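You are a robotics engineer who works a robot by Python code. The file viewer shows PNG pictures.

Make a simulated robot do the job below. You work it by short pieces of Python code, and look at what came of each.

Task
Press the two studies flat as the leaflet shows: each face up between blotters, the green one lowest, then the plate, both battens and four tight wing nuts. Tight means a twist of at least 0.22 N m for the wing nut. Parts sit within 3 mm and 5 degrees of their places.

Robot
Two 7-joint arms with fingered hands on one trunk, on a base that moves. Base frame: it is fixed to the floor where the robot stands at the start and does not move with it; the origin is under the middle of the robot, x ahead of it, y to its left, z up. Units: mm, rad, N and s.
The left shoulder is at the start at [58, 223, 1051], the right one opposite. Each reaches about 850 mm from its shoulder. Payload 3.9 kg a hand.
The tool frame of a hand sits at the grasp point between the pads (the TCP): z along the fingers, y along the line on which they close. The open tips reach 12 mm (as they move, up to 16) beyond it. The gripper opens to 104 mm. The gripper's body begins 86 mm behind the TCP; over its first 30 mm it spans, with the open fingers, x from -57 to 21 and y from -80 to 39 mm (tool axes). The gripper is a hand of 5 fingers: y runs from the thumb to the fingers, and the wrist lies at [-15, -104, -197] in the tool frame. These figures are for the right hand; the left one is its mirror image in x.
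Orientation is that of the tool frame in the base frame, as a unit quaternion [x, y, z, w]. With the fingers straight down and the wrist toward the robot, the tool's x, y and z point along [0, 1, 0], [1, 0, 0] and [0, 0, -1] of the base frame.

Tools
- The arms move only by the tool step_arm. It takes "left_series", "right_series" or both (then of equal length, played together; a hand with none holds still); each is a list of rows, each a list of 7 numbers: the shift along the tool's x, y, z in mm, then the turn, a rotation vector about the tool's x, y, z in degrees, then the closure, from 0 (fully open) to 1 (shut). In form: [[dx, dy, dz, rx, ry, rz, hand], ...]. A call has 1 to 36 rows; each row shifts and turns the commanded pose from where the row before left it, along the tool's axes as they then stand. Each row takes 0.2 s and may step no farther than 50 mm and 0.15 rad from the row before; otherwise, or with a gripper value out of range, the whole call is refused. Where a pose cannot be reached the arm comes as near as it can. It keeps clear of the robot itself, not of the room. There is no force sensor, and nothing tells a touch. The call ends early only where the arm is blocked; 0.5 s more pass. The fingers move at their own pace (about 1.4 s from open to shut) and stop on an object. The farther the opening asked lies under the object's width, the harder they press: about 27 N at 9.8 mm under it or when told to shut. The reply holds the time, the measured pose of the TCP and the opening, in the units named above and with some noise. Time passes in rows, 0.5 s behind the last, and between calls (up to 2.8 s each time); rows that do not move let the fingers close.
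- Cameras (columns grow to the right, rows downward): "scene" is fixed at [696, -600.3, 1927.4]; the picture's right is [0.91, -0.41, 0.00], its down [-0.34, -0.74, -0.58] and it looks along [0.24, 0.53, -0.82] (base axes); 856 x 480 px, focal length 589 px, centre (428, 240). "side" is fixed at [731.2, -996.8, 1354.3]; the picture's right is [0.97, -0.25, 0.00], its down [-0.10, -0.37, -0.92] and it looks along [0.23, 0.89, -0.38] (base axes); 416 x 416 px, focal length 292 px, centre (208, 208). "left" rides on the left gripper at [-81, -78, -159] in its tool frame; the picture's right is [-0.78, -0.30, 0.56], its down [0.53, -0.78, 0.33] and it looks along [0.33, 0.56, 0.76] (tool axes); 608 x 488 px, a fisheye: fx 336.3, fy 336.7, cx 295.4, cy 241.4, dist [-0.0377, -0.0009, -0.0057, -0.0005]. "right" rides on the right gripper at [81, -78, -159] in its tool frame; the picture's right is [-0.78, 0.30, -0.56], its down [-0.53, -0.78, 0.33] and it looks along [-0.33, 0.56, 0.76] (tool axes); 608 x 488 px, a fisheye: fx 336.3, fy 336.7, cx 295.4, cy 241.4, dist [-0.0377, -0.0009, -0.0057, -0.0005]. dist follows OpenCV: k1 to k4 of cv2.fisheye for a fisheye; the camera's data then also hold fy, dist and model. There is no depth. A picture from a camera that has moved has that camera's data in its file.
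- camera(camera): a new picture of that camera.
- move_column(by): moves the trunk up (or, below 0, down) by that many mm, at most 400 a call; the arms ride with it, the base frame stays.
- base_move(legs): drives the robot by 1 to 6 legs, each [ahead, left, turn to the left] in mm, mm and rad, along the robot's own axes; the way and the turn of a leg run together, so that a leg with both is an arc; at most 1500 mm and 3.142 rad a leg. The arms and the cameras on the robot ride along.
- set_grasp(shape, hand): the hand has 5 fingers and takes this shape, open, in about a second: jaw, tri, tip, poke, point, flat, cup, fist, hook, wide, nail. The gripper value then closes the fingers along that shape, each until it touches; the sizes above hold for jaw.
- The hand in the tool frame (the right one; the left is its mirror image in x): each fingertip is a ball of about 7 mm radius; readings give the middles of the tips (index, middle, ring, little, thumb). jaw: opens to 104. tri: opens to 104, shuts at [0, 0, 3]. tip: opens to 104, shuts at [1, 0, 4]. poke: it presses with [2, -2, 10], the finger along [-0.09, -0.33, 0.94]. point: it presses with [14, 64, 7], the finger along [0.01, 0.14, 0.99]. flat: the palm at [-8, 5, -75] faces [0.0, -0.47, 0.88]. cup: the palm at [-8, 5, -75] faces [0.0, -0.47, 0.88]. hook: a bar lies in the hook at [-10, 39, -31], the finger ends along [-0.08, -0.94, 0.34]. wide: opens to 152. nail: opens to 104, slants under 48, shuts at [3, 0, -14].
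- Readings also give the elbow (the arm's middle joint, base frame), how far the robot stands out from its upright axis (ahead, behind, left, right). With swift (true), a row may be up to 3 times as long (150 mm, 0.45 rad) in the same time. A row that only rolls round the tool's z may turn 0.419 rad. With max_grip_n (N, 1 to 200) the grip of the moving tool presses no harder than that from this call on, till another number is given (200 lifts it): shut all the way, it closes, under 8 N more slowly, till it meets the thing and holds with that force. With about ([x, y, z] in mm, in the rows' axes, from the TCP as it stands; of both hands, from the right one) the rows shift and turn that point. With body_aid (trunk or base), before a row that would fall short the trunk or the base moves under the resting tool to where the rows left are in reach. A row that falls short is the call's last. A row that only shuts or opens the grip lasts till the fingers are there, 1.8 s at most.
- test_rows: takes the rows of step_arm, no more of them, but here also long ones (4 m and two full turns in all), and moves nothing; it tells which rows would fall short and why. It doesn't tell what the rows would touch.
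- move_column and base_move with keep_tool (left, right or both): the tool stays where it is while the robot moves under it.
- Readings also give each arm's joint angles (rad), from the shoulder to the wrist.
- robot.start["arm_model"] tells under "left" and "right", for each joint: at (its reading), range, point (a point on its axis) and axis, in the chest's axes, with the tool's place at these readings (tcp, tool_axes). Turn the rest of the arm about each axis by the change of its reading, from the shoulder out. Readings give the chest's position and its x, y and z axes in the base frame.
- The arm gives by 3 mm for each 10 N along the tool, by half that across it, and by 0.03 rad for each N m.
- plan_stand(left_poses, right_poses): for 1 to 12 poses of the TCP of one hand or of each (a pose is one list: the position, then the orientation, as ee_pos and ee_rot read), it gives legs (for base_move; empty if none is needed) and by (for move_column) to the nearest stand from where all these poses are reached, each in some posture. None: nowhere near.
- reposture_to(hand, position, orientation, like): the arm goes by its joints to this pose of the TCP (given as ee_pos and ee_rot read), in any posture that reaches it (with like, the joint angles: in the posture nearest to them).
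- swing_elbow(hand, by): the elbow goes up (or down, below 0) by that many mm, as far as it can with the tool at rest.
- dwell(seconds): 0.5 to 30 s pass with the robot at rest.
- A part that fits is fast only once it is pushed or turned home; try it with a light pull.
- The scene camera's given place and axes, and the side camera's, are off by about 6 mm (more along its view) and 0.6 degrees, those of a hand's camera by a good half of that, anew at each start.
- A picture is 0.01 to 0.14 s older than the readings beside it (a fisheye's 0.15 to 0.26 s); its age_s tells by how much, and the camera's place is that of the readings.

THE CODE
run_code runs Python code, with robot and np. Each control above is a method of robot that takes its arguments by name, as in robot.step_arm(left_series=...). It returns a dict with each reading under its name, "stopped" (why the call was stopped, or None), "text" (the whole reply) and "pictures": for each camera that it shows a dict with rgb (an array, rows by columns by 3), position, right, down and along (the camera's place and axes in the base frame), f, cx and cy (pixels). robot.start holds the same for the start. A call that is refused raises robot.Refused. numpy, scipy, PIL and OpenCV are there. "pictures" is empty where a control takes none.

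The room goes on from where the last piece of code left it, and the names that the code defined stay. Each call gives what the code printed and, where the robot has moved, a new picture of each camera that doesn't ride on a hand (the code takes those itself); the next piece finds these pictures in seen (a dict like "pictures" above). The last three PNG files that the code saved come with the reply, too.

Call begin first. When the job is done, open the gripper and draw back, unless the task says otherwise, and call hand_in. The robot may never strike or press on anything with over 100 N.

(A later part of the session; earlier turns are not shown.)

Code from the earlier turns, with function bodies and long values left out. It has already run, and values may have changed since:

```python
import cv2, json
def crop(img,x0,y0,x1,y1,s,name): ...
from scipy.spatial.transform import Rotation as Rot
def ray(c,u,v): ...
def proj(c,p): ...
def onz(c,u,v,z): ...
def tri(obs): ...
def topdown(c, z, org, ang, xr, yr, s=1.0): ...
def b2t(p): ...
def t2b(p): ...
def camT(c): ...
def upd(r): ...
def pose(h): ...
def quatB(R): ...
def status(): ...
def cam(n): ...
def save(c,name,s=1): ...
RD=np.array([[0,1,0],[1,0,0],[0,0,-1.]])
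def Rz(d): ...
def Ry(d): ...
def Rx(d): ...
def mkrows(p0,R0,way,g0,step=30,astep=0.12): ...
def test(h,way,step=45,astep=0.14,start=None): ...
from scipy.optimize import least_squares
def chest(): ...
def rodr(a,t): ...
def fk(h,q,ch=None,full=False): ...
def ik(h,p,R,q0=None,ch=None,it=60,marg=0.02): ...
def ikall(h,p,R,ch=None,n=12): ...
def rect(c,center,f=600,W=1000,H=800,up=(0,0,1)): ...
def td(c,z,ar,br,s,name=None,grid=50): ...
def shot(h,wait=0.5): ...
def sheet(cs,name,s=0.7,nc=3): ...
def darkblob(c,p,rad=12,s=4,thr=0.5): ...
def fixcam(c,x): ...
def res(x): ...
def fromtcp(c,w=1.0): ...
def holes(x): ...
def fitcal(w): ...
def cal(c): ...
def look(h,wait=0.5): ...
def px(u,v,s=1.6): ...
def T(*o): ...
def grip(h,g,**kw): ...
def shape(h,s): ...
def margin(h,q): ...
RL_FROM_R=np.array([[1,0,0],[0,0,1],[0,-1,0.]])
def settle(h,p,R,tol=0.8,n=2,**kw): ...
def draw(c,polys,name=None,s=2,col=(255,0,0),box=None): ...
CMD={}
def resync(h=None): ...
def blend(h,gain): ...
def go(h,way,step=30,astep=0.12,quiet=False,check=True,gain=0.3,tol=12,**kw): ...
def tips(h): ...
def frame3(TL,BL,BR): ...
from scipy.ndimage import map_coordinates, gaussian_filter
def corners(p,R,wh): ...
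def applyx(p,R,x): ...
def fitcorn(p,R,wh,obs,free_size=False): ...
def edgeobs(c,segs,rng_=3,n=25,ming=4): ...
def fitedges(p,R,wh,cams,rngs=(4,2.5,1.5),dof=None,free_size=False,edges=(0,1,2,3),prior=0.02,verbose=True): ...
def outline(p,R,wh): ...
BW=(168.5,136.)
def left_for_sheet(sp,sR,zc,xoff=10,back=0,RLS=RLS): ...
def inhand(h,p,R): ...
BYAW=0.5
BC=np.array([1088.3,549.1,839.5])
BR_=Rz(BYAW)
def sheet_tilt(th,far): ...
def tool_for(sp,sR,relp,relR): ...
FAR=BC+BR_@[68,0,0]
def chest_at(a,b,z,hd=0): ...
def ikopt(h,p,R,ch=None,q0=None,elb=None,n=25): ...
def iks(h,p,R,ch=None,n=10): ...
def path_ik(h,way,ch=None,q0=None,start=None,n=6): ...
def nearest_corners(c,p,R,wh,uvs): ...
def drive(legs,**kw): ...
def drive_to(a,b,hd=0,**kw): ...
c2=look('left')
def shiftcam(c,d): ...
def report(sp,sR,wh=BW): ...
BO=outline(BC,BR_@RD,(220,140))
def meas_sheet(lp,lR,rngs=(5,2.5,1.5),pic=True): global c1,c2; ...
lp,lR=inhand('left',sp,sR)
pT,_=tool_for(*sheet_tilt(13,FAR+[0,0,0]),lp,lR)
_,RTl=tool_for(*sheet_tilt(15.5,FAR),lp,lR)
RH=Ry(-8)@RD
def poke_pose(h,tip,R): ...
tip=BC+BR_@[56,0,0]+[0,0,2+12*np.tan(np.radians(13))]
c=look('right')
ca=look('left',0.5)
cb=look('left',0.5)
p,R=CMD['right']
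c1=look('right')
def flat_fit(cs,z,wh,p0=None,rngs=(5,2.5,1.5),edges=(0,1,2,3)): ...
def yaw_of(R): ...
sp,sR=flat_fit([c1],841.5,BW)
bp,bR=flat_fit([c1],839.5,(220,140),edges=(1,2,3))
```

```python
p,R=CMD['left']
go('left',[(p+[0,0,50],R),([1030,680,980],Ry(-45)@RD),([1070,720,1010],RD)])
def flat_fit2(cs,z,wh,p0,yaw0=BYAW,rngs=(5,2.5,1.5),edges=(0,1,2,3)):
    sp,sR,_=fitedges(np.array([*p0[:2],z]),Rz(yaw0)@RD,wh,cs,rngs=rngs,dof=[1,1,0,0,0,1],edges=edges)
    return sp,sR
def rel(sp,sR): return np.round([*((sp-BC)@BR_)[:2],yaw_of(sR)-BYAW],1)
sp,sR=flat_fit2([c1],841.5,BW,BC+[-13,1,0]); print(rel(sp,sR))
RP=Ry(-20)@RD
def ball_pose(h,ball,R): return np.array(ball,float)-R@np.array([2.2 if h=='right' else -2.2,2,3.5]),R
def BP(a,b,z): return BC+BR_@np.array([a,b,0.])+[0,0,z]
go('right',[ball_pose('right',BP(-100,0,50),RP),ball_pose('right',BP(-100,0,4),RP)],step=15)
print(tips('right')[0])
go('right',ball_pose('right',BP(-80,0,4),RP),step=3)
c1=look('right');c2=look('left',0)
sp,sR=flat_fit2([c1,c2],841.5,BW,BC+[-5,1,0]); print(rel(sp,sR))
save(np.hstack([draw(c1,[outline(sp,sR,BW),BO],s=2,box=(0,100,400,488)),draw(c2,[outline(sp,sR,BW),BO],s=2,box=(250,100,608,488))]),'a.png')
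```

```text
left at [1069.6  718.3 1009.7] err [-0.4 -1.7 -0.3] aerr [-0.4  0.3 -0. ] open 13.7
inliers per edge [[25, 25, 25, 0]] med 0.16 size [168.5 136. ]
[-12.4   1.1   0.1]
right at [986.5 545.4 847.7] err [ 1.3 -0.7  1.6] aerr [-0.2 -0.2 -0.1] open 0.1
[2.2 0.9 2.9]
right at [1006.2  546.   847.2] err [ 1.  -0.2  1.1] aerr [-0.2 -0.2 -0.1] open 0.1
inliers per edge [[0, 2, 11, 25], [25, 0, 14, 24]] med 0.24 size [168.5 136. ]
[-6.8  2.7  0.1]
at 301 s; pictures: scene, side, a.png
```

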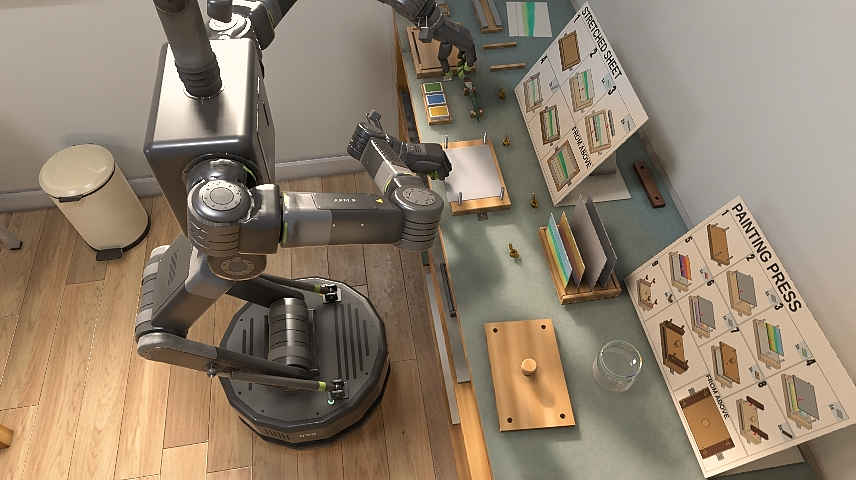

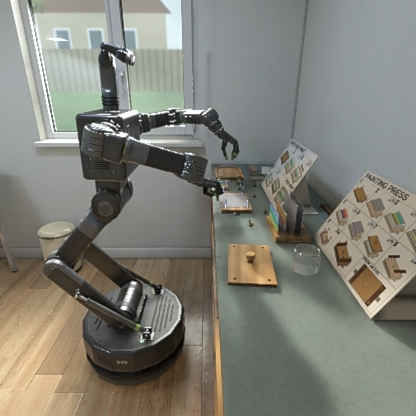

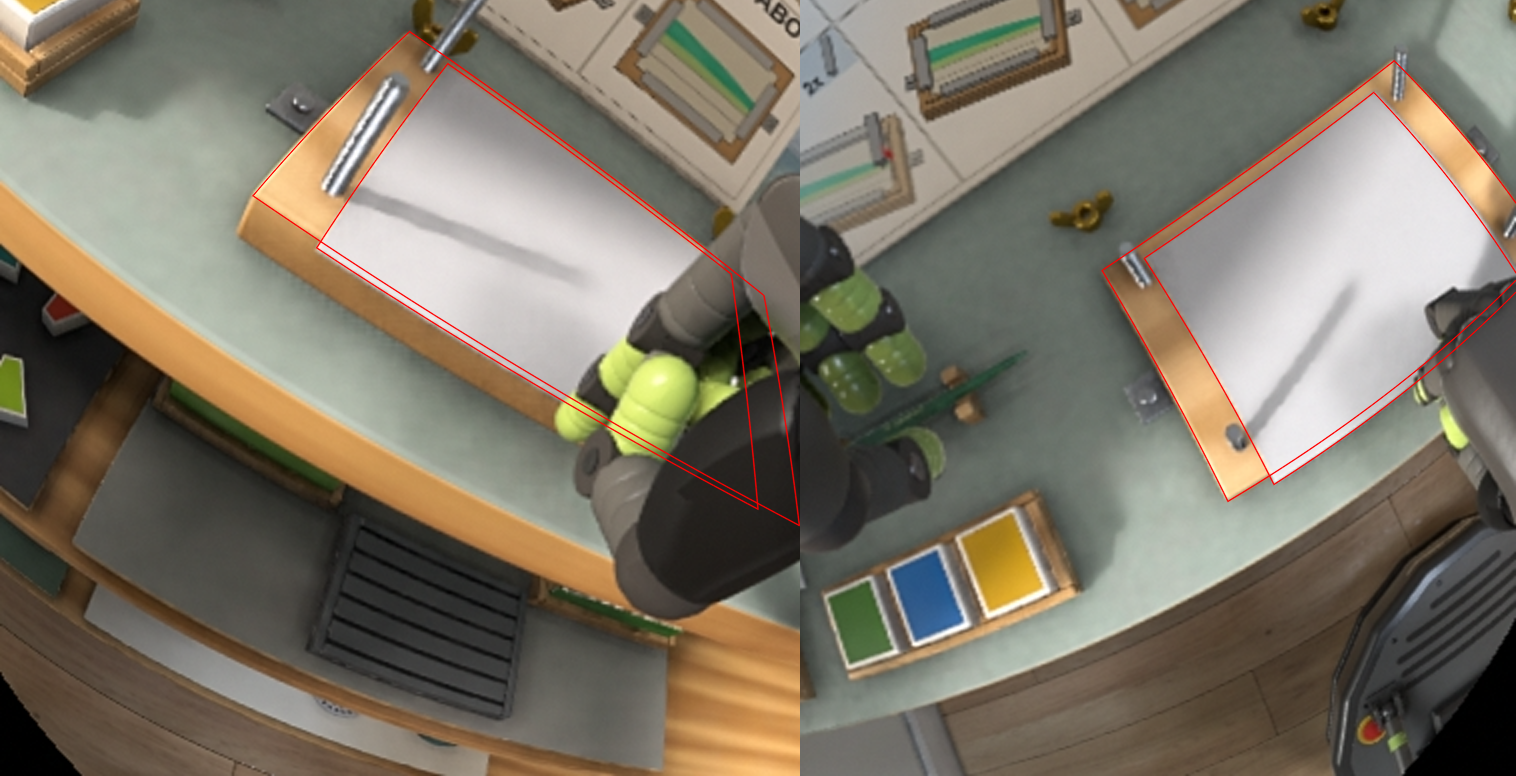

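```python
go('right',ball_pose('right',BP(-73.3,0,4.3),RP),step=2,gain=0)
go('right',[ball_pose('right',BP(-85,0,8),RP),ball_pose('right',BP(-85,0,50),RP)],step=8)
go('left',([1070,800,1050],RD))
VIEWR=([1120,455,960],Rz(-5)@RD)
go('right',VIEWR)
c1=look('right')
def survey(c,z,wh,p0,name='a.png'):
    sp,sR,wh2=fitedges(np.array([*p0[:2],z]),BR_@RD,wh,[c],rngs=(3,2,1.5),dof=[1,1,0,0,0,1],free_size=True,prior=0.1)
    print('sheet rel',rel(sp,sR),'size',wh2)
    im=td(c,z,(1005,1170),(425,675),5,grid=0)
    return sp,sR,im
sp,sR,im=survey(c1,841.5,BW,BC+[0,2,0])
def mark(im,P_,ar=(1005,1170),br=(425,675),s=5,col=(255,0,0)):
    P_=np.array(P_); uv=np.stack([(br[1]-P_[:,1])*s,(ar[1]-P_[:,0])*s],1)
    cv2.polylines(im,[np.round(uv*16).astype(np.int32)],False,col,1,cv2.LINE_AA,4); return im
im=td(c1,839.5,(1005,1170),(425,675),5,grid=0); mark(im,BO)
BOLTS={'FL':BP(50,93,0),'FR':BP(50,-93,0),'NL':BP(-50,93,0),'NR':BP(-50,-93,0)}
tt=np.linspace(0,2*np.pi,30); circ=lambda p,r: np.array(p)+r*np.stack([np.cos(tt),np.sin(tt),0*tt],1)
for b in BOLTS.values(): mark(im,circ(b,4))
save(im,'a.png')
```

```text
right at [1010.5  545.8  846.4] err [-1.4 -0.4 -0. ] aerr [-0.2  0.  -0.3] open 0.1
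right at [998.4 545.2 891.1] err [-1.9 -1.  -1. ] aerr [-0.2  0.  -0.3] open 0.1
left at [1070.7  798.2 1051.6] err [ 0.7 -1.8  1.6] aerr [-0.   0.2 -0.2] open 13.7
right at [1120.1  454.   959.6] err [ 0.1 -1.  -0.4] aerr [0.1 0.1 0.1] open 0.1
inliers per edge [[25, 25, 23, 18]] med 0.13 size [169.2 138.4]
sheet rel [ 0.9  1.7 -0.1] size [169.2 138.4]
at 308 s; pictures: scene, side, a.png
```

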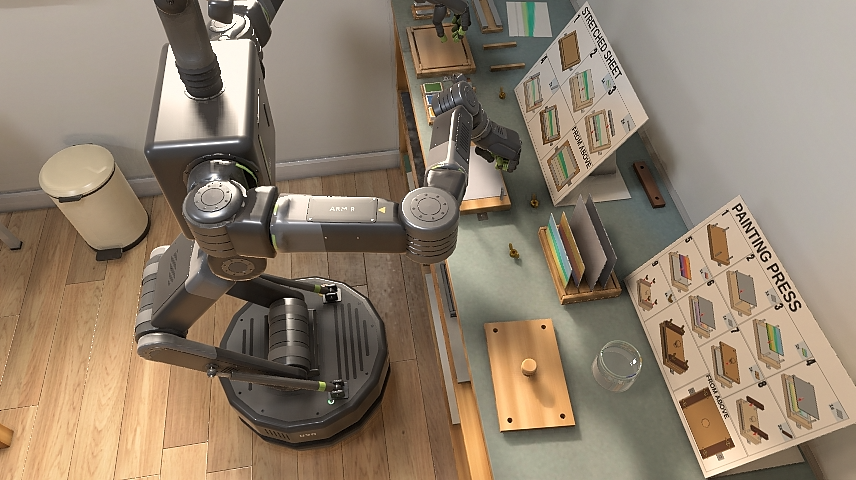

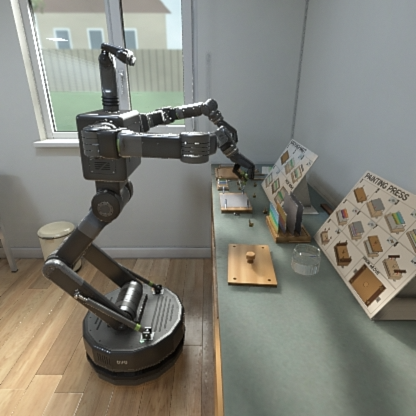

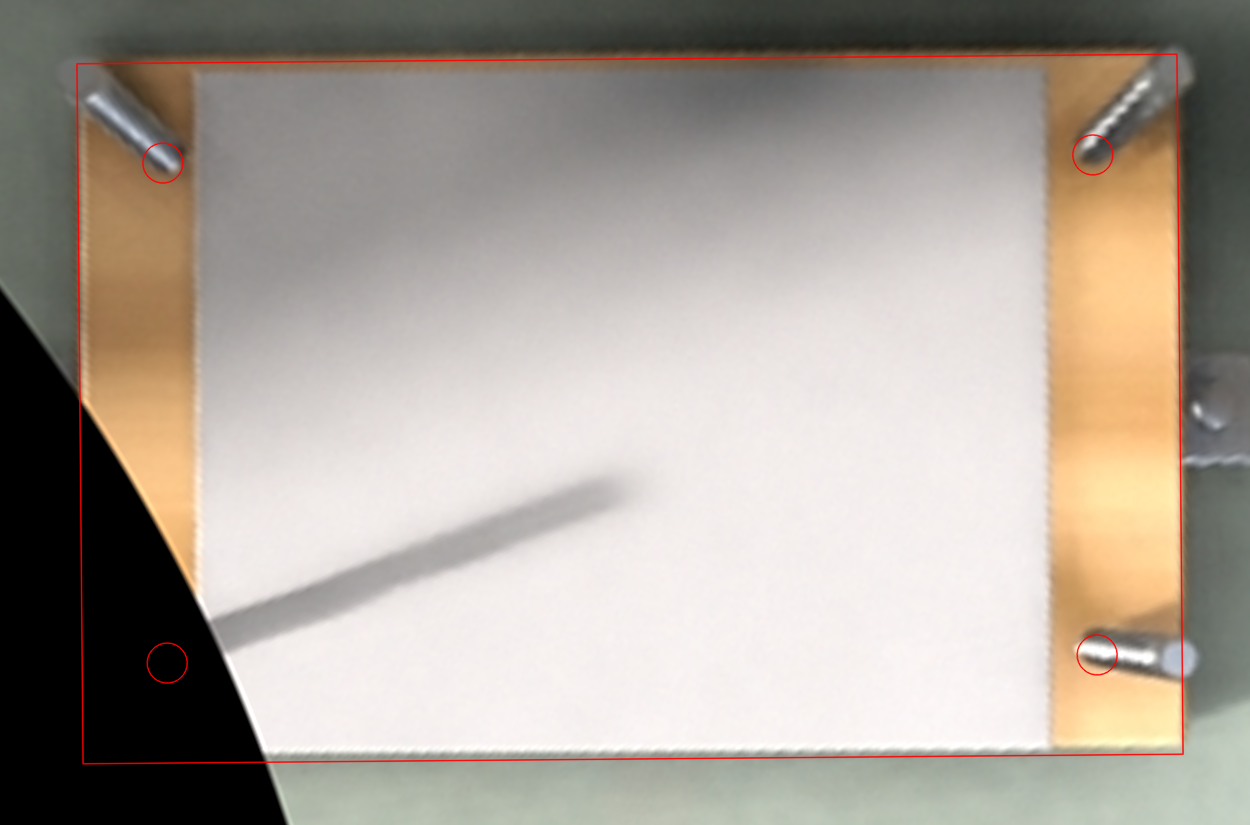

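```python
VIEWR=(np.array([1108,468,975.]),Ry(15)@RD)
def fit2d(c,segs,x0=(0,0,0),rngs=(3,2,1.5),n=14):
    """segs in base-frame coords (a,b,z); fit shift+yaw about BC"""
    x=np.array(x0,float); segs=np.array(segs,float)
    def Wp(P_,x): return BC+(np.r_[x[:2],0]+P_@Rz(x[2]).T)@BR_.T
    for rg in rngs:
        S_=Wp(segs.reshape(-1,3),x).reshape(-1,2,3); o=edgeobs(c,S_,rg,n)
        k=np.array([i[0] for i in o]);t=np.array([i[1] for i in o]);uv=np.array([i[2] for i in o]);nn=np.array([i[3] for i in o])
        P_=segs[k,0]+(segs[k,1]-segs[k,0])*t[:,None]
        s=least_squares(lambda y:np.r_[((proj(c,Wp(P_,y))-uv)*nn).sum(1),(y-x)*0.02],x,loss='cauchy',f_scale=0.5); x=s.x
    r=s.fun[:-3]
    return x,[round(float(np.median(r[k==e])),1) if (k==e).any() else None for e in range(len(segs))]
def rectsegs(w,h,z): 
    C_=np.array([[h/2,w/2,z],[h/2,-w/2,z],[-h/2,-w/2,z],[-h/2,w/2,z]]); return [[C_[i],C_[(i+1)%4]] for i in range(4)]
BSEG=[[[-66,110,0],[35,110,0]],[[-66,-110,0],[35,-110,0]],[[70,88,0],[70,100,0]],[[70,-88,0],[70,-100,0]],[[-70,88,0],[-70,106,0]],[[-70,-88,0],[-70,-106,0]]]
def survey(c,wh,z,x0=(0,0,0),name='a.png',rngs=(3,2,1.5)):
    xb,rb=fit2d(c,BSEG); xs,rs=fit2d(c,rectsegs(*wh,z),np.array(x0)+xb,rngs=rngs,n=20)
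    print('base',np.round(xb,2).tolist(),rb); print('sheet',np.round(xs,2).tolist(),rs); print('=> offset a,b,yaw',np.round(xs-xb,1))
    def Wp(P_,x): return BC+(np.r_[x[:2],0]+np.array(P_)@Rz(x[2]).T)@BR_.T
    im=td(c,BC[2]+z,(1005,1170),(425,675),5,grid=0)
    for sg in rectsegs(*wh,z): mark(im,Wp(sg,xs))
    for sg in BSEG: mark(im,[onz(c,*proj(c,p_),BC[2]+z) for p_ in Wp(sg,xb)],col=(0,0,255))
    if name: save(im,name)
    return xs-xb
go('right',VIEWR); c1=look('right')
BW=(169.5,136)
off=survey(c1,BW,2,(-2,1.6,0),rngs=(1.5,1.5))
```

```text
right at [1107.4  469.4  975.7] err [-0.6  1.4  0.7] aerr [ 0.2  0.  -0. ] open 0.1
base [0.09, 0.85, 0.05] [0.1, -0.1, 0.3, -0.4, -0.9, 0.6]
sheet [-1.41, 2.58, -0.02] [-0.4, -0.1, -0.0, -0.1]
=> offset a,b,yaw [-1.5  1.7 -0.1]
at 309 s; pictures: scene, side, a.png
```

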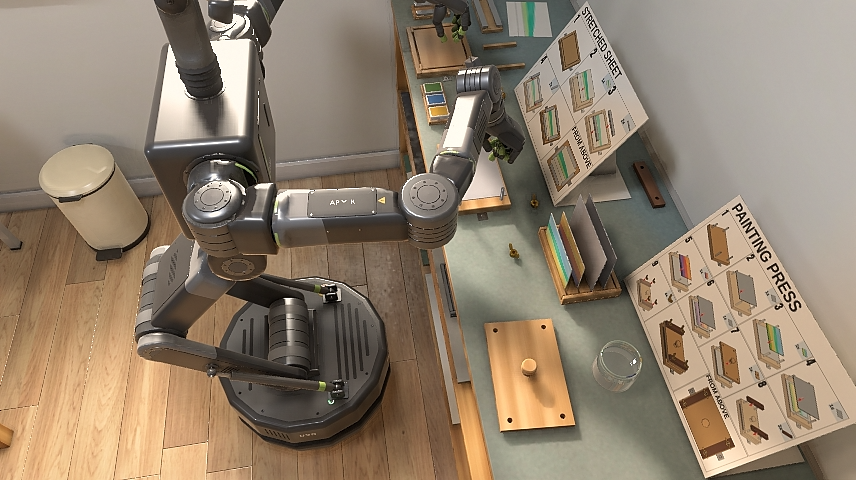

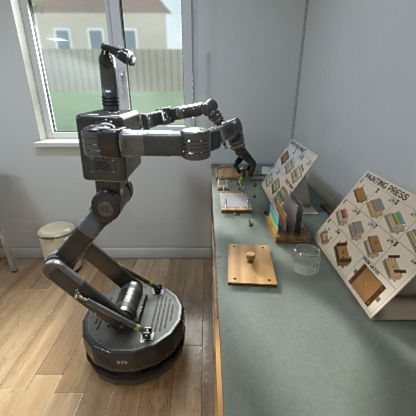

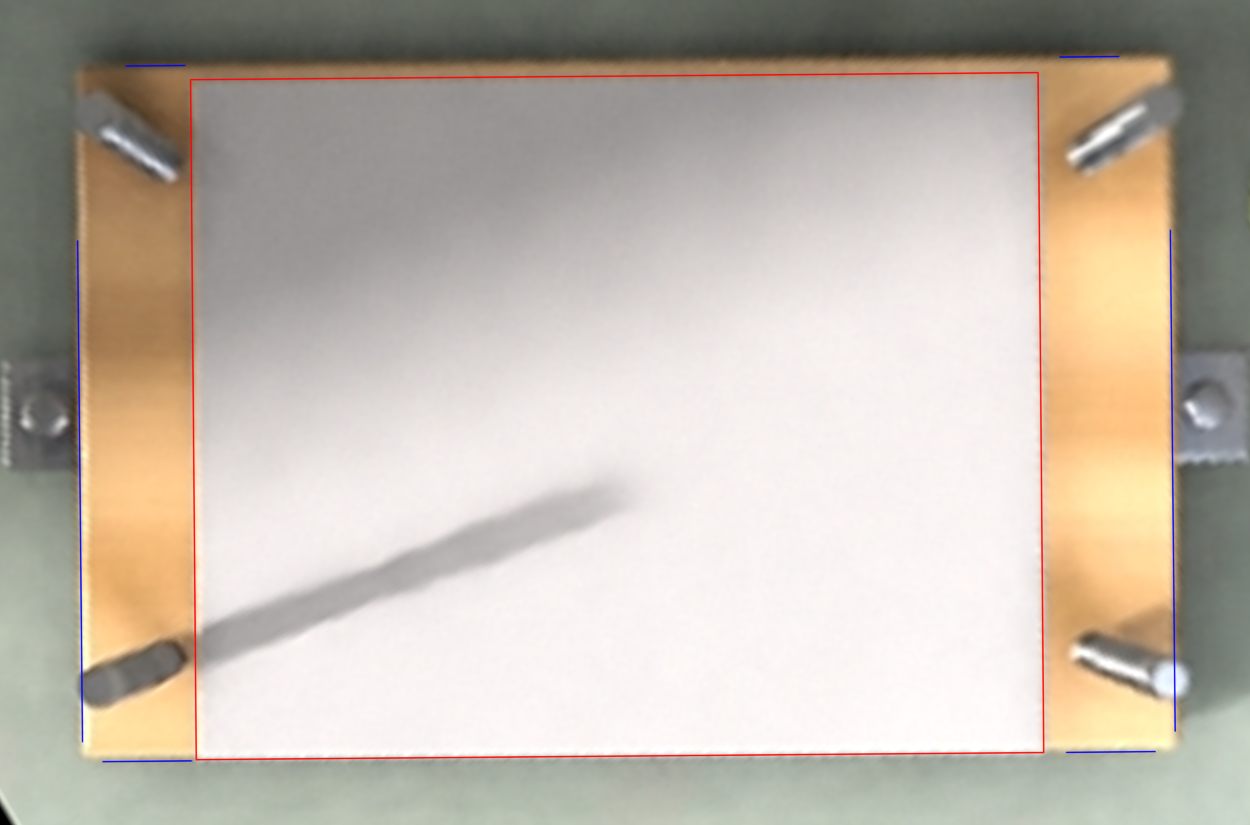

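```python
shape('left','poke')
def tip_pose(h,tip,R): return np.array(tip,float)+[0,0,7.5]-R@np.array([2.2 if h=='right' else -2.2,2,3.2]),R
go('left',[([1050,680,930],RP),tip_pose('left',BP(0,0,40),RP),tip_pose('left',BP(0,0,8),RP)],step=20)
c1=look('right'); xs0,_=fit2d(c1,rectsegs(*BW,2),(-1.4,2.6,0),rngs=(1.5,1.5),n=20); print(xs0,_)
for z in (4,3,2,1,0):
    go('left',tip_pose('left',BP(0,0,z),RP),gain=0); print(tips('left')[0])
c1=look('right'); xs,_=fit2d(c1,rectsegs(*BW,2),xs0,rngs=(1.5,1.5),n=20); print(xs,_)
go('left',tip_pose('left',BP(1.5,-1.7,0),RP),gain=0)
c1=look('right'); xs,_=fit2d(c1,rectsegs(*BW,2),xs+[.7,-.8,0],rngs=(2,1.5),n=20); print(xs,_)
save(c1,'a.png',1.6)
```

```text
left at [1085.9  550.4  855.3] err [ 0.6 -0.9 -2. ] aerr [0.1 0.  0.1] open 0.1
[-1.5  2.6 -0. ] [-0.1, -0.0, -0.0, -0.1]
left at [1085.6  550.5  853.5] err [ 0.3 -0.8  0.2] aerr [ 0.2 -0.   0.2] open 0.1
[-2.5  1.5  3.5]
left at [1086.4  551.7  852.3] err [ 1.1  0.4 -0. ] aerr [ 0.2 -0.   0.2] open 0.1
[-2.5  1.5  3.5]
left at [1086.5  550.6  850.3] err [ 1.2 -0.7 -1. ] aerr [ 0.2 -0.   0.2] open 0.1
[-1.9 -0.5  3.3]
left at [1084.4  551.8  850.8] err [-0.9  0.5  0.5] aerr [-0.  -0.1 -0. ] open 0.1
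[-1.3  0.9  2.9]
left at [1084.8  551.6  850.7] err [-0.5  0.3  1.4] aerr [-0.  -0.1 -0. ] open 0.1
[-1.3  0.9  2.9]
[-0.6  2.6 -0. ] [-0.0, 0.2, -0.0, 0.2]
left at [1086.9  550.7  850.6] err [0.  1.1 1.3] aerr [0.1 0.  0.1] open 0.1
[-0.6  2.4  0. ] [-0.2, 0.2, 0.0, 0.2]
at 320 s; pictures: scene, side, a.png
```

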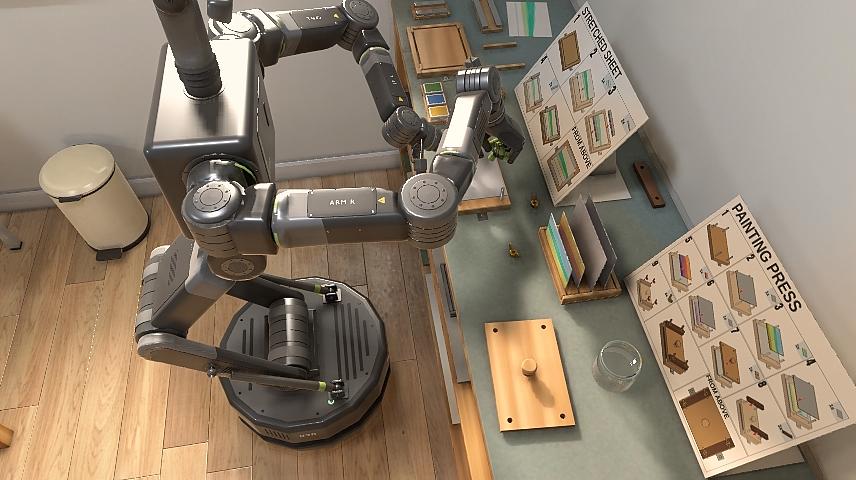

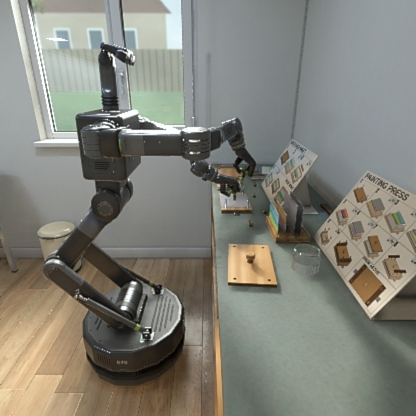

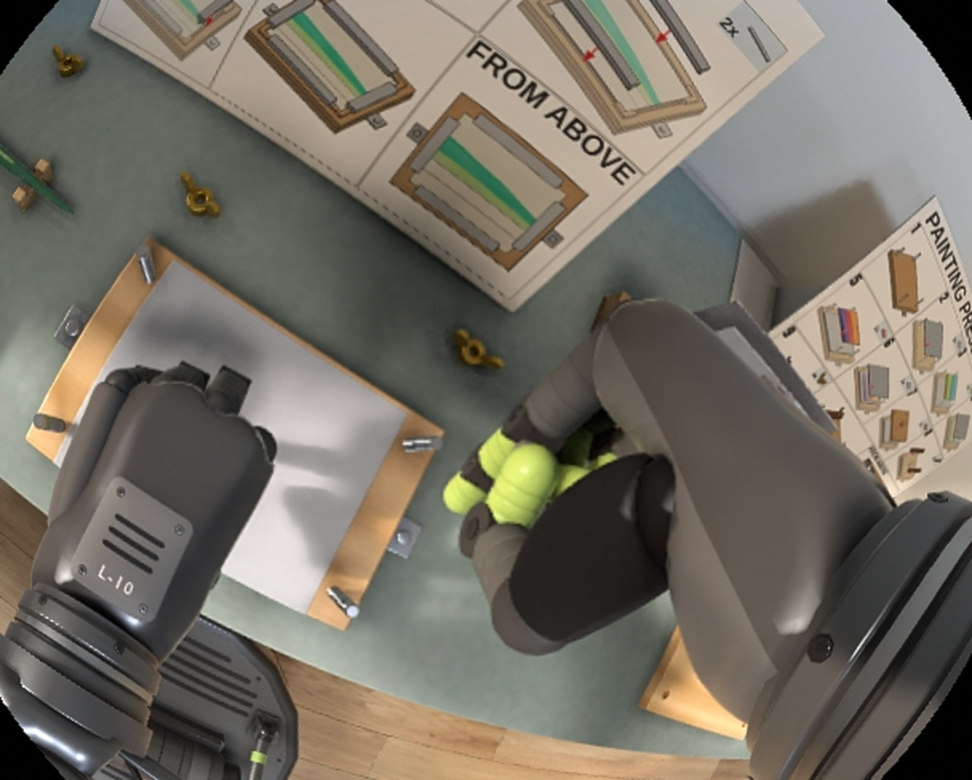

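```python
cmdxy=np.array([1.5,-1.7]); goal=np.array([0.1,0.85])
for i in range(6):
    e=goal-xs[:2]
    if np.linalg.norm(e)<0.5: break
    cmdxy=cmdxy+e*0.8
    go('left',tip_pose('left',BP(*cmdxy,0.5),RP),gain=0,quiet=True)
    c1=look('right'); xs,_=fit2d(c1,rectsegs(*BW,2),xs,rngs=(2.5,1.5),n=20); print(cmdxy,pose('left')[0],np.round(xs,2).tolist(),_)
```

```text
[ 2. -3.] [1087.4  546.9  850.9] [-0.48, 2.34, -0.04] [-0.0, 0.2, -0.0, 0.1]
[ 2.5 -4.2] [1088.1  547.7  852. ] [-0.67, 2.6, -0.09] [-0.3, 0.2, 0.0, 0.2]
[ 3.1 -5.6] [1089.5  545.9  851.5] [-0.56, 2.6, -0.16] [-0.2, 0.2, -0.2, 0.2]
[ 3.6 -7. ] [1090.2  543.4  851.1] [-0.79, 2.37, -0.03] [0.0, 0.2, 0.0, 0.2]
[ 4.3 -8.2] [1090.1  541.9  850.5] [-0.56, 2.34, -0.0] [-0.1, 0.2, 0.0, 0.2]
[ 4.9 -9.4] [1089.6  542.2  850.8] [-0.91, 2.38, -0.04] [-0.1, 0.2, -0.0, 0.2]
at 327 s; pictures: scene, side
```

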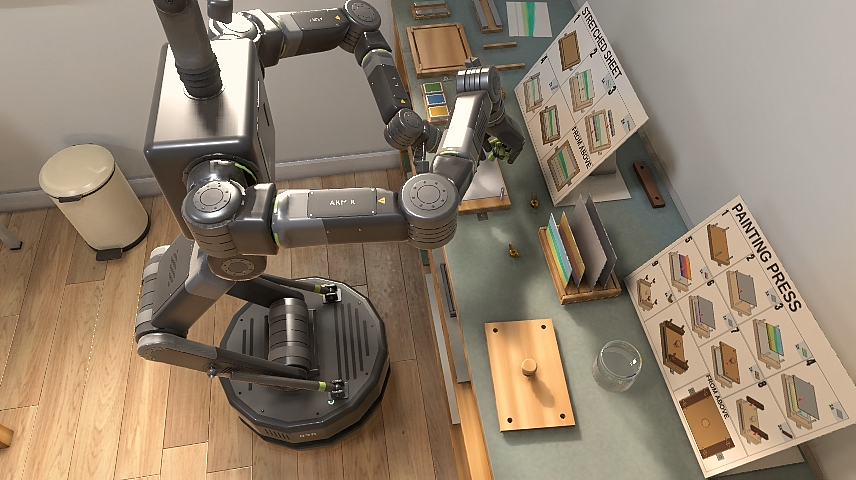

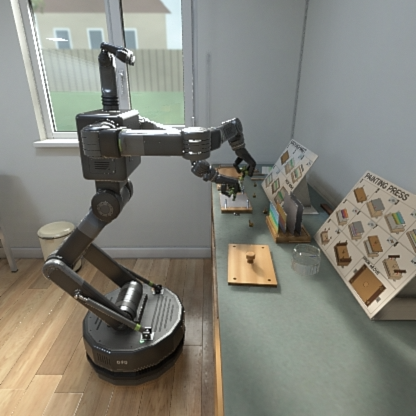

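```python
print(tips('left')[0])
c=look('left',0); save(rect(c,BP(0,-5,15),f=1500,W=800,H=600),'a.png')
go('left',tip_pose('left',BP(*cmdxy,15),RP),step=5,gain=0)
RQ=Ry(-45)@RD
go('left',tip_pose('left',BP(0,0,15),RQ))
p,R=pose('left'); print('all tips z',[(p+R@t)[2].round(1) for t in tips('left')])
c=look('left'); save(rect(c,BP(0,-5,15),f=1200,W=800,H=700),'b.png')
```

```text
[-3.8 -7.4  0.3]
left at [1089.8  542.2  864.4] err [-0.5  0.2  0.1] aerr [ 0.2 -0.2  0.2] open 0.1
left at [1086.2  551.4  863.9] err [1.5 0.1 1.1] aerr [ 0.1 -0.2  0.3] open 0.1
all tips z [np.float64(860.9), np.float64(894.1), np.float64(896.8), np.float64(901.1), np.float64(890.8)]
at 330 s; pictures: scene, side, a.png, b.png
```

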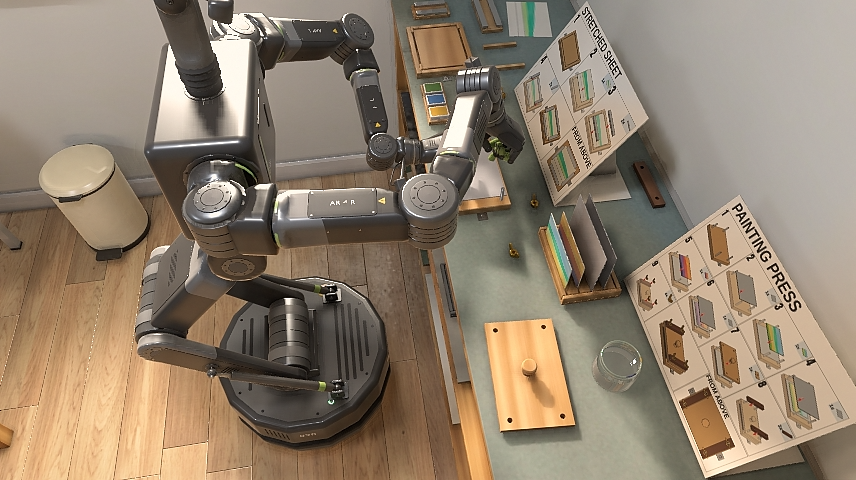

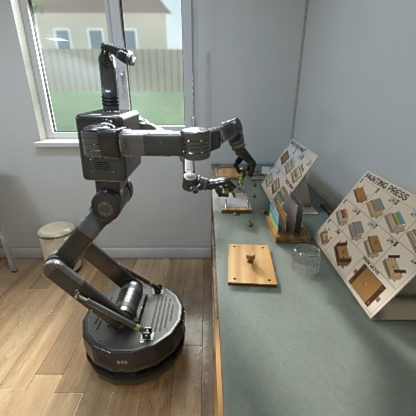

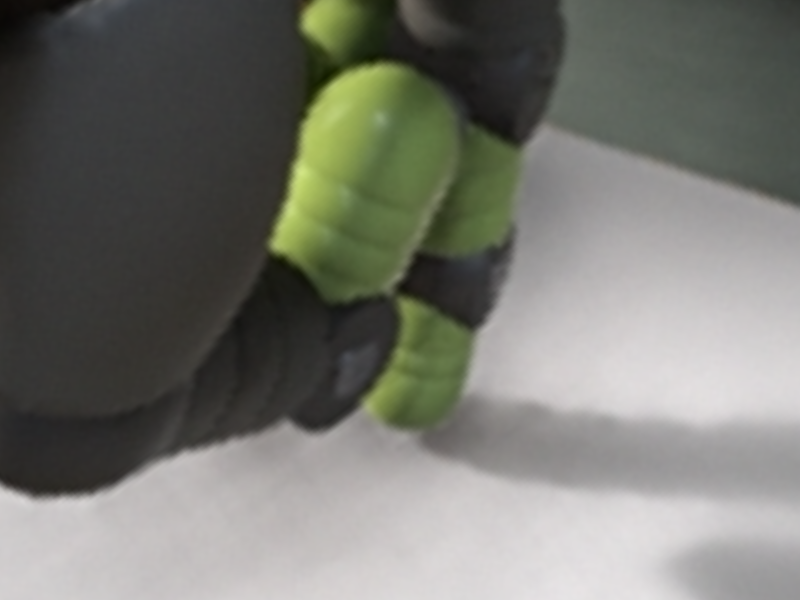

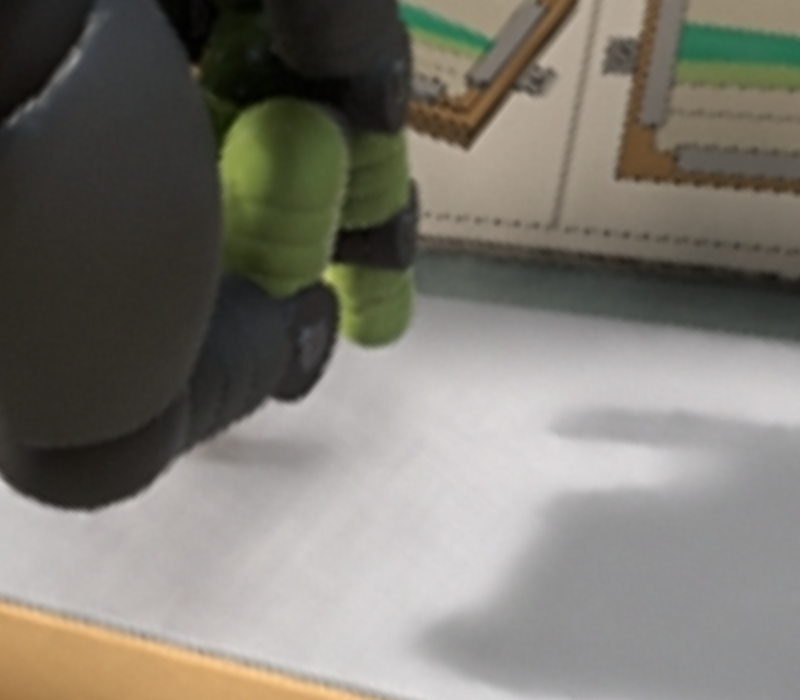

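```python
RQ=Ry(-40)@RD
go('left',tip_pose('left',BP(0,0,8),RQ)); print(tips('left')[0])
c1=look('right'); xs,_=fit2d(c1,rectsegs(*BW,2),xs,rngs=(2.5,1.5),n=20); print(np.round(xs,2).tolist(),_)
go('left',tip_pose('left',BP(0,0,0.5),RQ),gain=0,step=2); print(tips('left')[0])
c1=look('right'); xs,_=fit2d(c1,rectsegs(*BW,2),xs,rngs=(2.5,1.5),n=20); print(np.round(xs,2).tolist(),_)
cmdxy=np.array([0,0.])
for i in range(5):
    e=goal-xs[:2]
    if np.linalg.norm(e)<0.5: break
    cmdxy=cmdxy+e*0.9
    go('left',tip_pose('left',BP(*cmdxy,0.5),RQ),gain=0,quiet=True)
    c1=look('right'); xs,_=fit2d(c1,rectsegs(*BW,2),xs,rngs=(2.5,1.5),n=20); print(cmdxy,pose('left')[0],tips('left')[0],np.round(xs,2).tolist(),_)
```

```text
left at [1084.4  550.7  856.4] err [-0.3 -0.6  0.2] aerr [-0.2 -0.5  0.3] open 0.1
[-3.3 -0.4  3.8]
[-0.77, 2.31, -0.03] [-0.1, 0.2, -0.1, 0.2]
left at [1085.2  549.9  848.8] err [ 0.5 -1.4  0.1] aerr [-0.2  0.1  0.3] open 0.1
[-2.1  0.4  2.9]
[-0.83, 2.36, -0.01] [0.0, 0.2, 0.1, 0.2]
[ 0.8 -1.4] [1085.   550.7  847.9] [-2.6 -0.4  3.3] [-0.76, 2.22, -0.04] [-0.0, 0.2, -0.0, 0.2]
[ 1.6 -2.6] [1085.3  547.6  848.7] [-2.   1.1  3.5] [-0.15, 0.39, -0.01] [None, 0.2, -0.0, 0.2]
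[ 1.8 -2.2] [1085.6  547.5  848.5] [-2.   1.1  3.5] [0.33, 0.24, -0.28] [1.3, 0.2, 0.2, 0.2]
[ 1.6 -1.6] [1087.3  549.8  849.8] [-2.  -1.1  3.1] [1.99, 0.79, 0.03] [-0.0, 0.2, 0.1, 0.2]
[-0.1 -1.6] [1084.7  549.5  848.6] [-2.2  0.8  3.1] [2.37, 1.05, -0.07] [-0.0, 0.2, -0.6, 0.1]
at 338 s; pictures: scene, side
```

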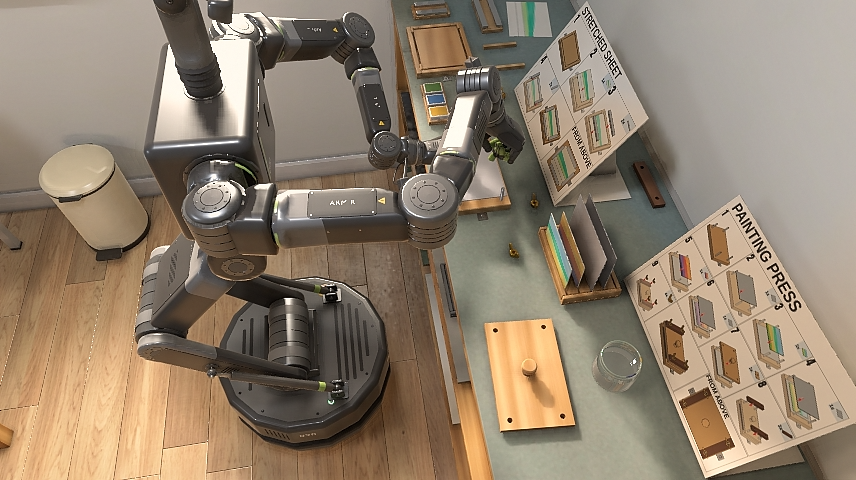

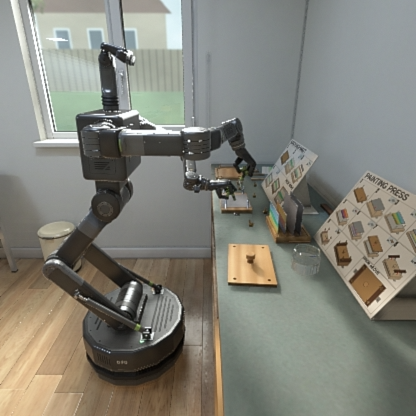

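```python
go('left',tip_pose('left',BP(*cmdxy,15),RQ),step=5,gain=0)
go('left',[tip_pose('left',BP(0,0,60),RQ),([1060,720,980],Ry(-25)@RD)])
c1=look('right'); off=survey(c1,BW,2,(0,0,0),rngs=(1.5,1.5))
```

```text
left at [1085.6  549.1  863.3] err [ 1.  -0.6  0.1] aerr [-0.2  0.1  0.3] open 0.1
left at [1060.7  720.2  978.5] err [ 0.7  0.2 -1.5] aerr [-0.   0.1  0. ] open 0.1
base [1.08, 0.76, -0.09] [0.4, -0.5, 0.5, -0.2, -0.4, 0.2]
sheet [2.28, 0.8, -0.04] [0.0, 0.2, None, 0.2]
=> offset a,b,yaw [1.2 0.  0. ]
at 342 s; pictures: scene, side, a.png
```

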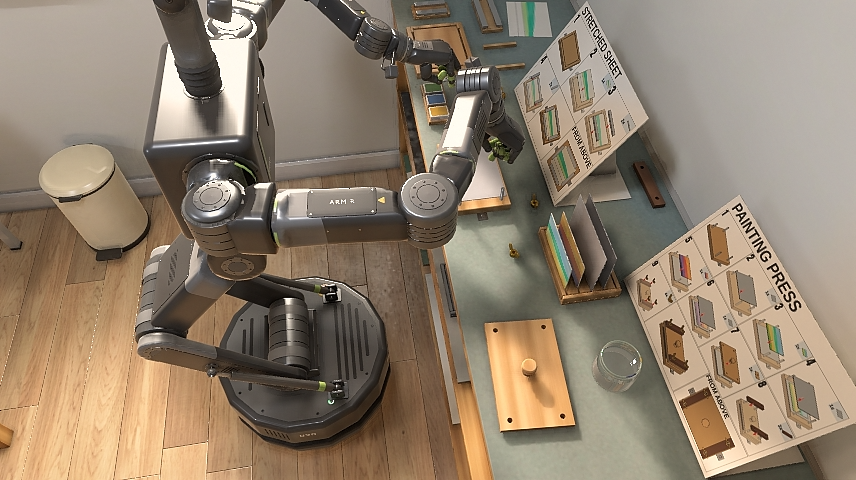

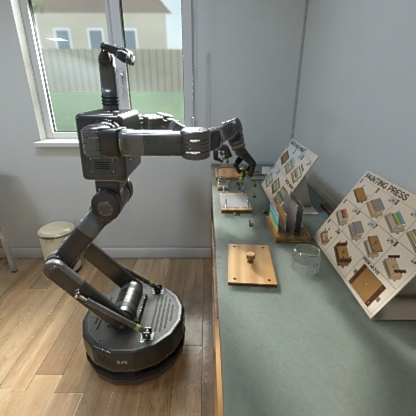

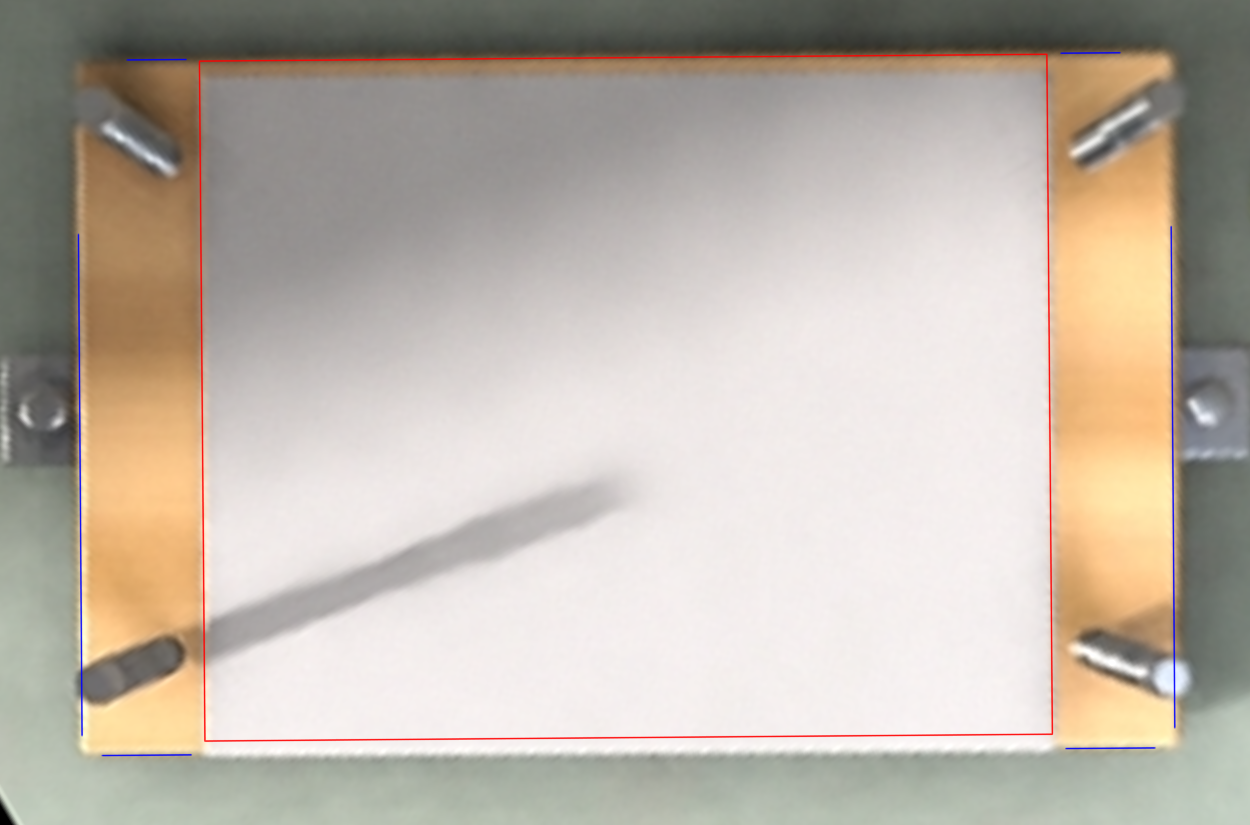

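```python
def profile(c,axis,lo,hi,span,z=0,step=0.2):
    ss=np.arange(lo,hi,step); tt_=np.linspace(*span,25)
    G=np.zeros((len(ss),len(tt_),3)); G[...,axis]=ss[:,None]; G[...,1-axis]=tt_[None]; G[...,2]=z
    uv=proj(c,BC+G@BR_.T); img=np.asarray(c['rgb']).astype(float)
    return ss,np.stack([map_coordinates(img[...,k],[uv[...,1],uv[...,0]],order=1).mean(1) for k in range(3)],-1)
import matplotlib; matplotlib.use('Agg'); import matplotlib.pyplot as plt
def plotprof(c,specs,name='a.png'):
    fig,ax=plt.subplots(2,(len(specs)+1)//2,figsize=(13,7)); ax=ax.ravel()
    for a_,sp_ in zip(ax,specs):
        ss,pr_=profile(c,*sp_)
        for k,col in enumerate('rgb'): a_.plot(ss,pr_[:,k],col)
        a_.set_title(str(sp_)); a_.grid(True,which='both'); a_.minorticks_on()
    plt.tight_layout(); plt.savefig(name,dpi=90); plt.close()
plotprof(c1,[(0,58,78,(30,70)),(0,58,78,(-70,-30)),(0,58,78,(-100,-88)),(0,-78,-58,(30,70)),(0,-78,-58,(-70,-30)),(0,-78,-58,(-104,-88))])
```

```text
Traceback (most recent call last):
  File "code62", line 7, in <module>
    import matplotlib; matplotlib.use('Agg'); import matplotlib.pyplot as plt
    ^^^^^^^^^^^^^^^^^
ModuleNotFoundError: No module named 'matplotlib'
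at 342 s; pictures: none, as the robot has not moved
```

```python
def cross(ss,y,lo_ref,hi_ref):
    f=(y-lo_ref)/(hi_ref-lo_ref); i=np.where((f[:-1]<.5)&(f[1:]>=.5))[0]
    return None if len(i)==0 else float(ss[i[0]]+(.5-f[i[0]])/(f[i[0]+1]-f[i[0]])*(ss[1]-ss[0]))
def woodstrip(c):
    out={}
    for nm,sg in (('far',1),('near',-1)):
        for side,span,ref in (('L',(40,75),(87.5,89.5)),('R',(-75,-40),(-89.5,-87.5))):
            lo,hi=sorted((sg*58,sg*78)); ss,pr_=profile(c,0,lo,hi,span)
            ch_=pr_[:,0]-pr_[:,2]; ins=np.abs(ss)<62; outs=np.abs(ss)>75
            tbl=ch_[outs].mean(); sh=ch_[ins].mean()
            base=np.where(np.abs(ss)>69,tbl,sh)
            s2,p2=profile(c,0,*sorted((sg*61,sg*66)),(ref[0]+np.sign(ref[0])*3,ref[1]+np.sign(ref[0])*6)); wood=(p2[:,0]-p2[:,2]).mean()
            out[nm+side]=round(float((ch_-base).sum()*0.2/(wood-sh)),2)
    return out
print(woodstrip(c1))
for sp_ in [(0,62,75,(-70,-40)),(0,62,75,(-98,-89)),(0,-75,-62,(-70,-40)),(0,-75,-62,(-104,-89))]:
    ss,pr_=profile(c1,*sp_,step=1.0); print(sp_); print(' ',ss); print(' R',pr_[:,0].round()); print(' B',pr_[:,2].round())
```

```text
{'farL': 3.78, 'farR': 3.1, 'nearL': -0.03, 'nearR': -0.05}
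(0, 62, 75, (-70, -40))
  [62. 63. 64. 65. 66. 67. 68. 69. 70. 71. 72. 73. 74.]
 R [176. 173. 171. 169. 169. 168. 171. 175. 158. 113.  72.  59.  60.]
 B [170. 167. 166. 164. 158. 142. 123. 109.  94.  67.  48.  50.  56.]
(0, 62, 75, (-98, -89))
  [62. 63. 64. 65. 66. 67. 68. 69. 70. 71. 72. 73. 74.]
 R [187. 189. 192. 193. 193. 194. 196. 190. 164. 117.  77.  66.  67.]
 B [ 98. 100. 101. 102. 102. 103. 106. 106.  95.  71.  54.  56.  63.]
(0, -75, -62, (-70, -40))
  [-75. -74. -73. -72. -71. -70. -69. -68. -67. -66. -65. -64. -63.]
 R [167. 163. 160. 158. 156. 176. 230. 250. 248. 248. 248. 247. 247.]
 B [163. 160. 157. 156. 153. 172. 225. 245. 243. 242. 242. 242. 242.]
(0, -75, -62, (-104, -89))
  [-75. -74. -73. -72. -71. -70. -69. -68. -67. -66. -65. -64. -63.]
 R [176. 174. 173. 171. 170. 173. 206. 248. 255. 254. 254. 255. 255.]
 B [173. 171. 169. 168. 162. 153. 163. 183. 176. 169. 168. 168. 168.]
at 342 s; pictures: none, as the robot has not moved
```

```python
go('left',[tip_pose('left',BP(-5,0,60),RQ),tip_pose('left',BP(-5,0,8),RQ)],step=20)
go('left',tip_pose('left',BP(-5,0,0),RQ),gain=0,step=2)
c1=look('right'); ws=woodstrip(c1); print(ws)
ca=-5
for i in range(5):
    e=(ws['farL']+ws['farR'])/2-1.5
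    if e<0.5: break
    ca+=e*0.9
    go('left',tip_pose('left',BP(ca,0,0),RQ),gain=0,quiet=True)
    c1=look('right'); ws=woodstrip(c1); print(ca,pose('left')[0],tips('left')[0],ws)
go('left',tip_pose('left',BP(ca,0,15),RQ),step=5,gain=0)
go('left',[tip_pose('left',BP(0,0,60),RQ),([1060,720,980],Ry(-25)@RD)])
c1=look('right'); print(woodstrip(c1)); off=survey(c1,BW,2,(0,0,0),rngs=(1.5,1.5))
```

```text
left at [1080.6  550.5  856.3] err [ 0.9 -0.8  0.1] aerr [-0.   0.1  0.1] open 0.1
left at [1079.9  550.3  849. ] err [ 0.1 -1.   0.8] aerr [-0.2  0.   0.1] open 0.1
{'farL': 3.7, 'farR': 3.09, 'nearL': -0.01, 'nearR': -0.07}
-3.2945 [1080.9  549.4  848.8] [-2.2 -0.8  3.1] {'farL': 3.62, 'farR': 3.13, 'nearL': -0.02, 'nearR': -0.06}
-1.6070000000000002 [1082.7  550.8  849.1] [-2.3 -0.8  2.4] {'farL': 3.5, 'farR': 2.99, 'nearL': 0.02, 'nearR': -0.05}
-0.03649999999999998 [1085.4  550.6  848.2] [-2.3  1.7  2.4] {'farL': 0.12, 'farR': 0.09, 'nearL': 0.04, 'nearR': 4.98}
left at [1085.5  549.2  862.8] err [ 0.8 -2.1 -0.4] aerr [-0.   0.2  0.1] open 0.1
left at [1060.   719.6  979.8] err [-0.  -0.4 -0.2] aerr [-0.1 -0.2  0. ] open 0.1
{'farL': 0.62, 'farR': 0.5, 'nearL': 1.78, 'nearR': 1.68}
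base [1.21, 0.76, -0.08] [0.4, -0.4, 0.5, -0.3, -0.4, 0.3]
sheet [2.21, 0.6, -0.0] [-0.0, 0.2, None, 0.2]
=> offset a,b,yaw [ 1.  -0.2  0.1]
at 354 s; pictures: scene, side, a.png
```

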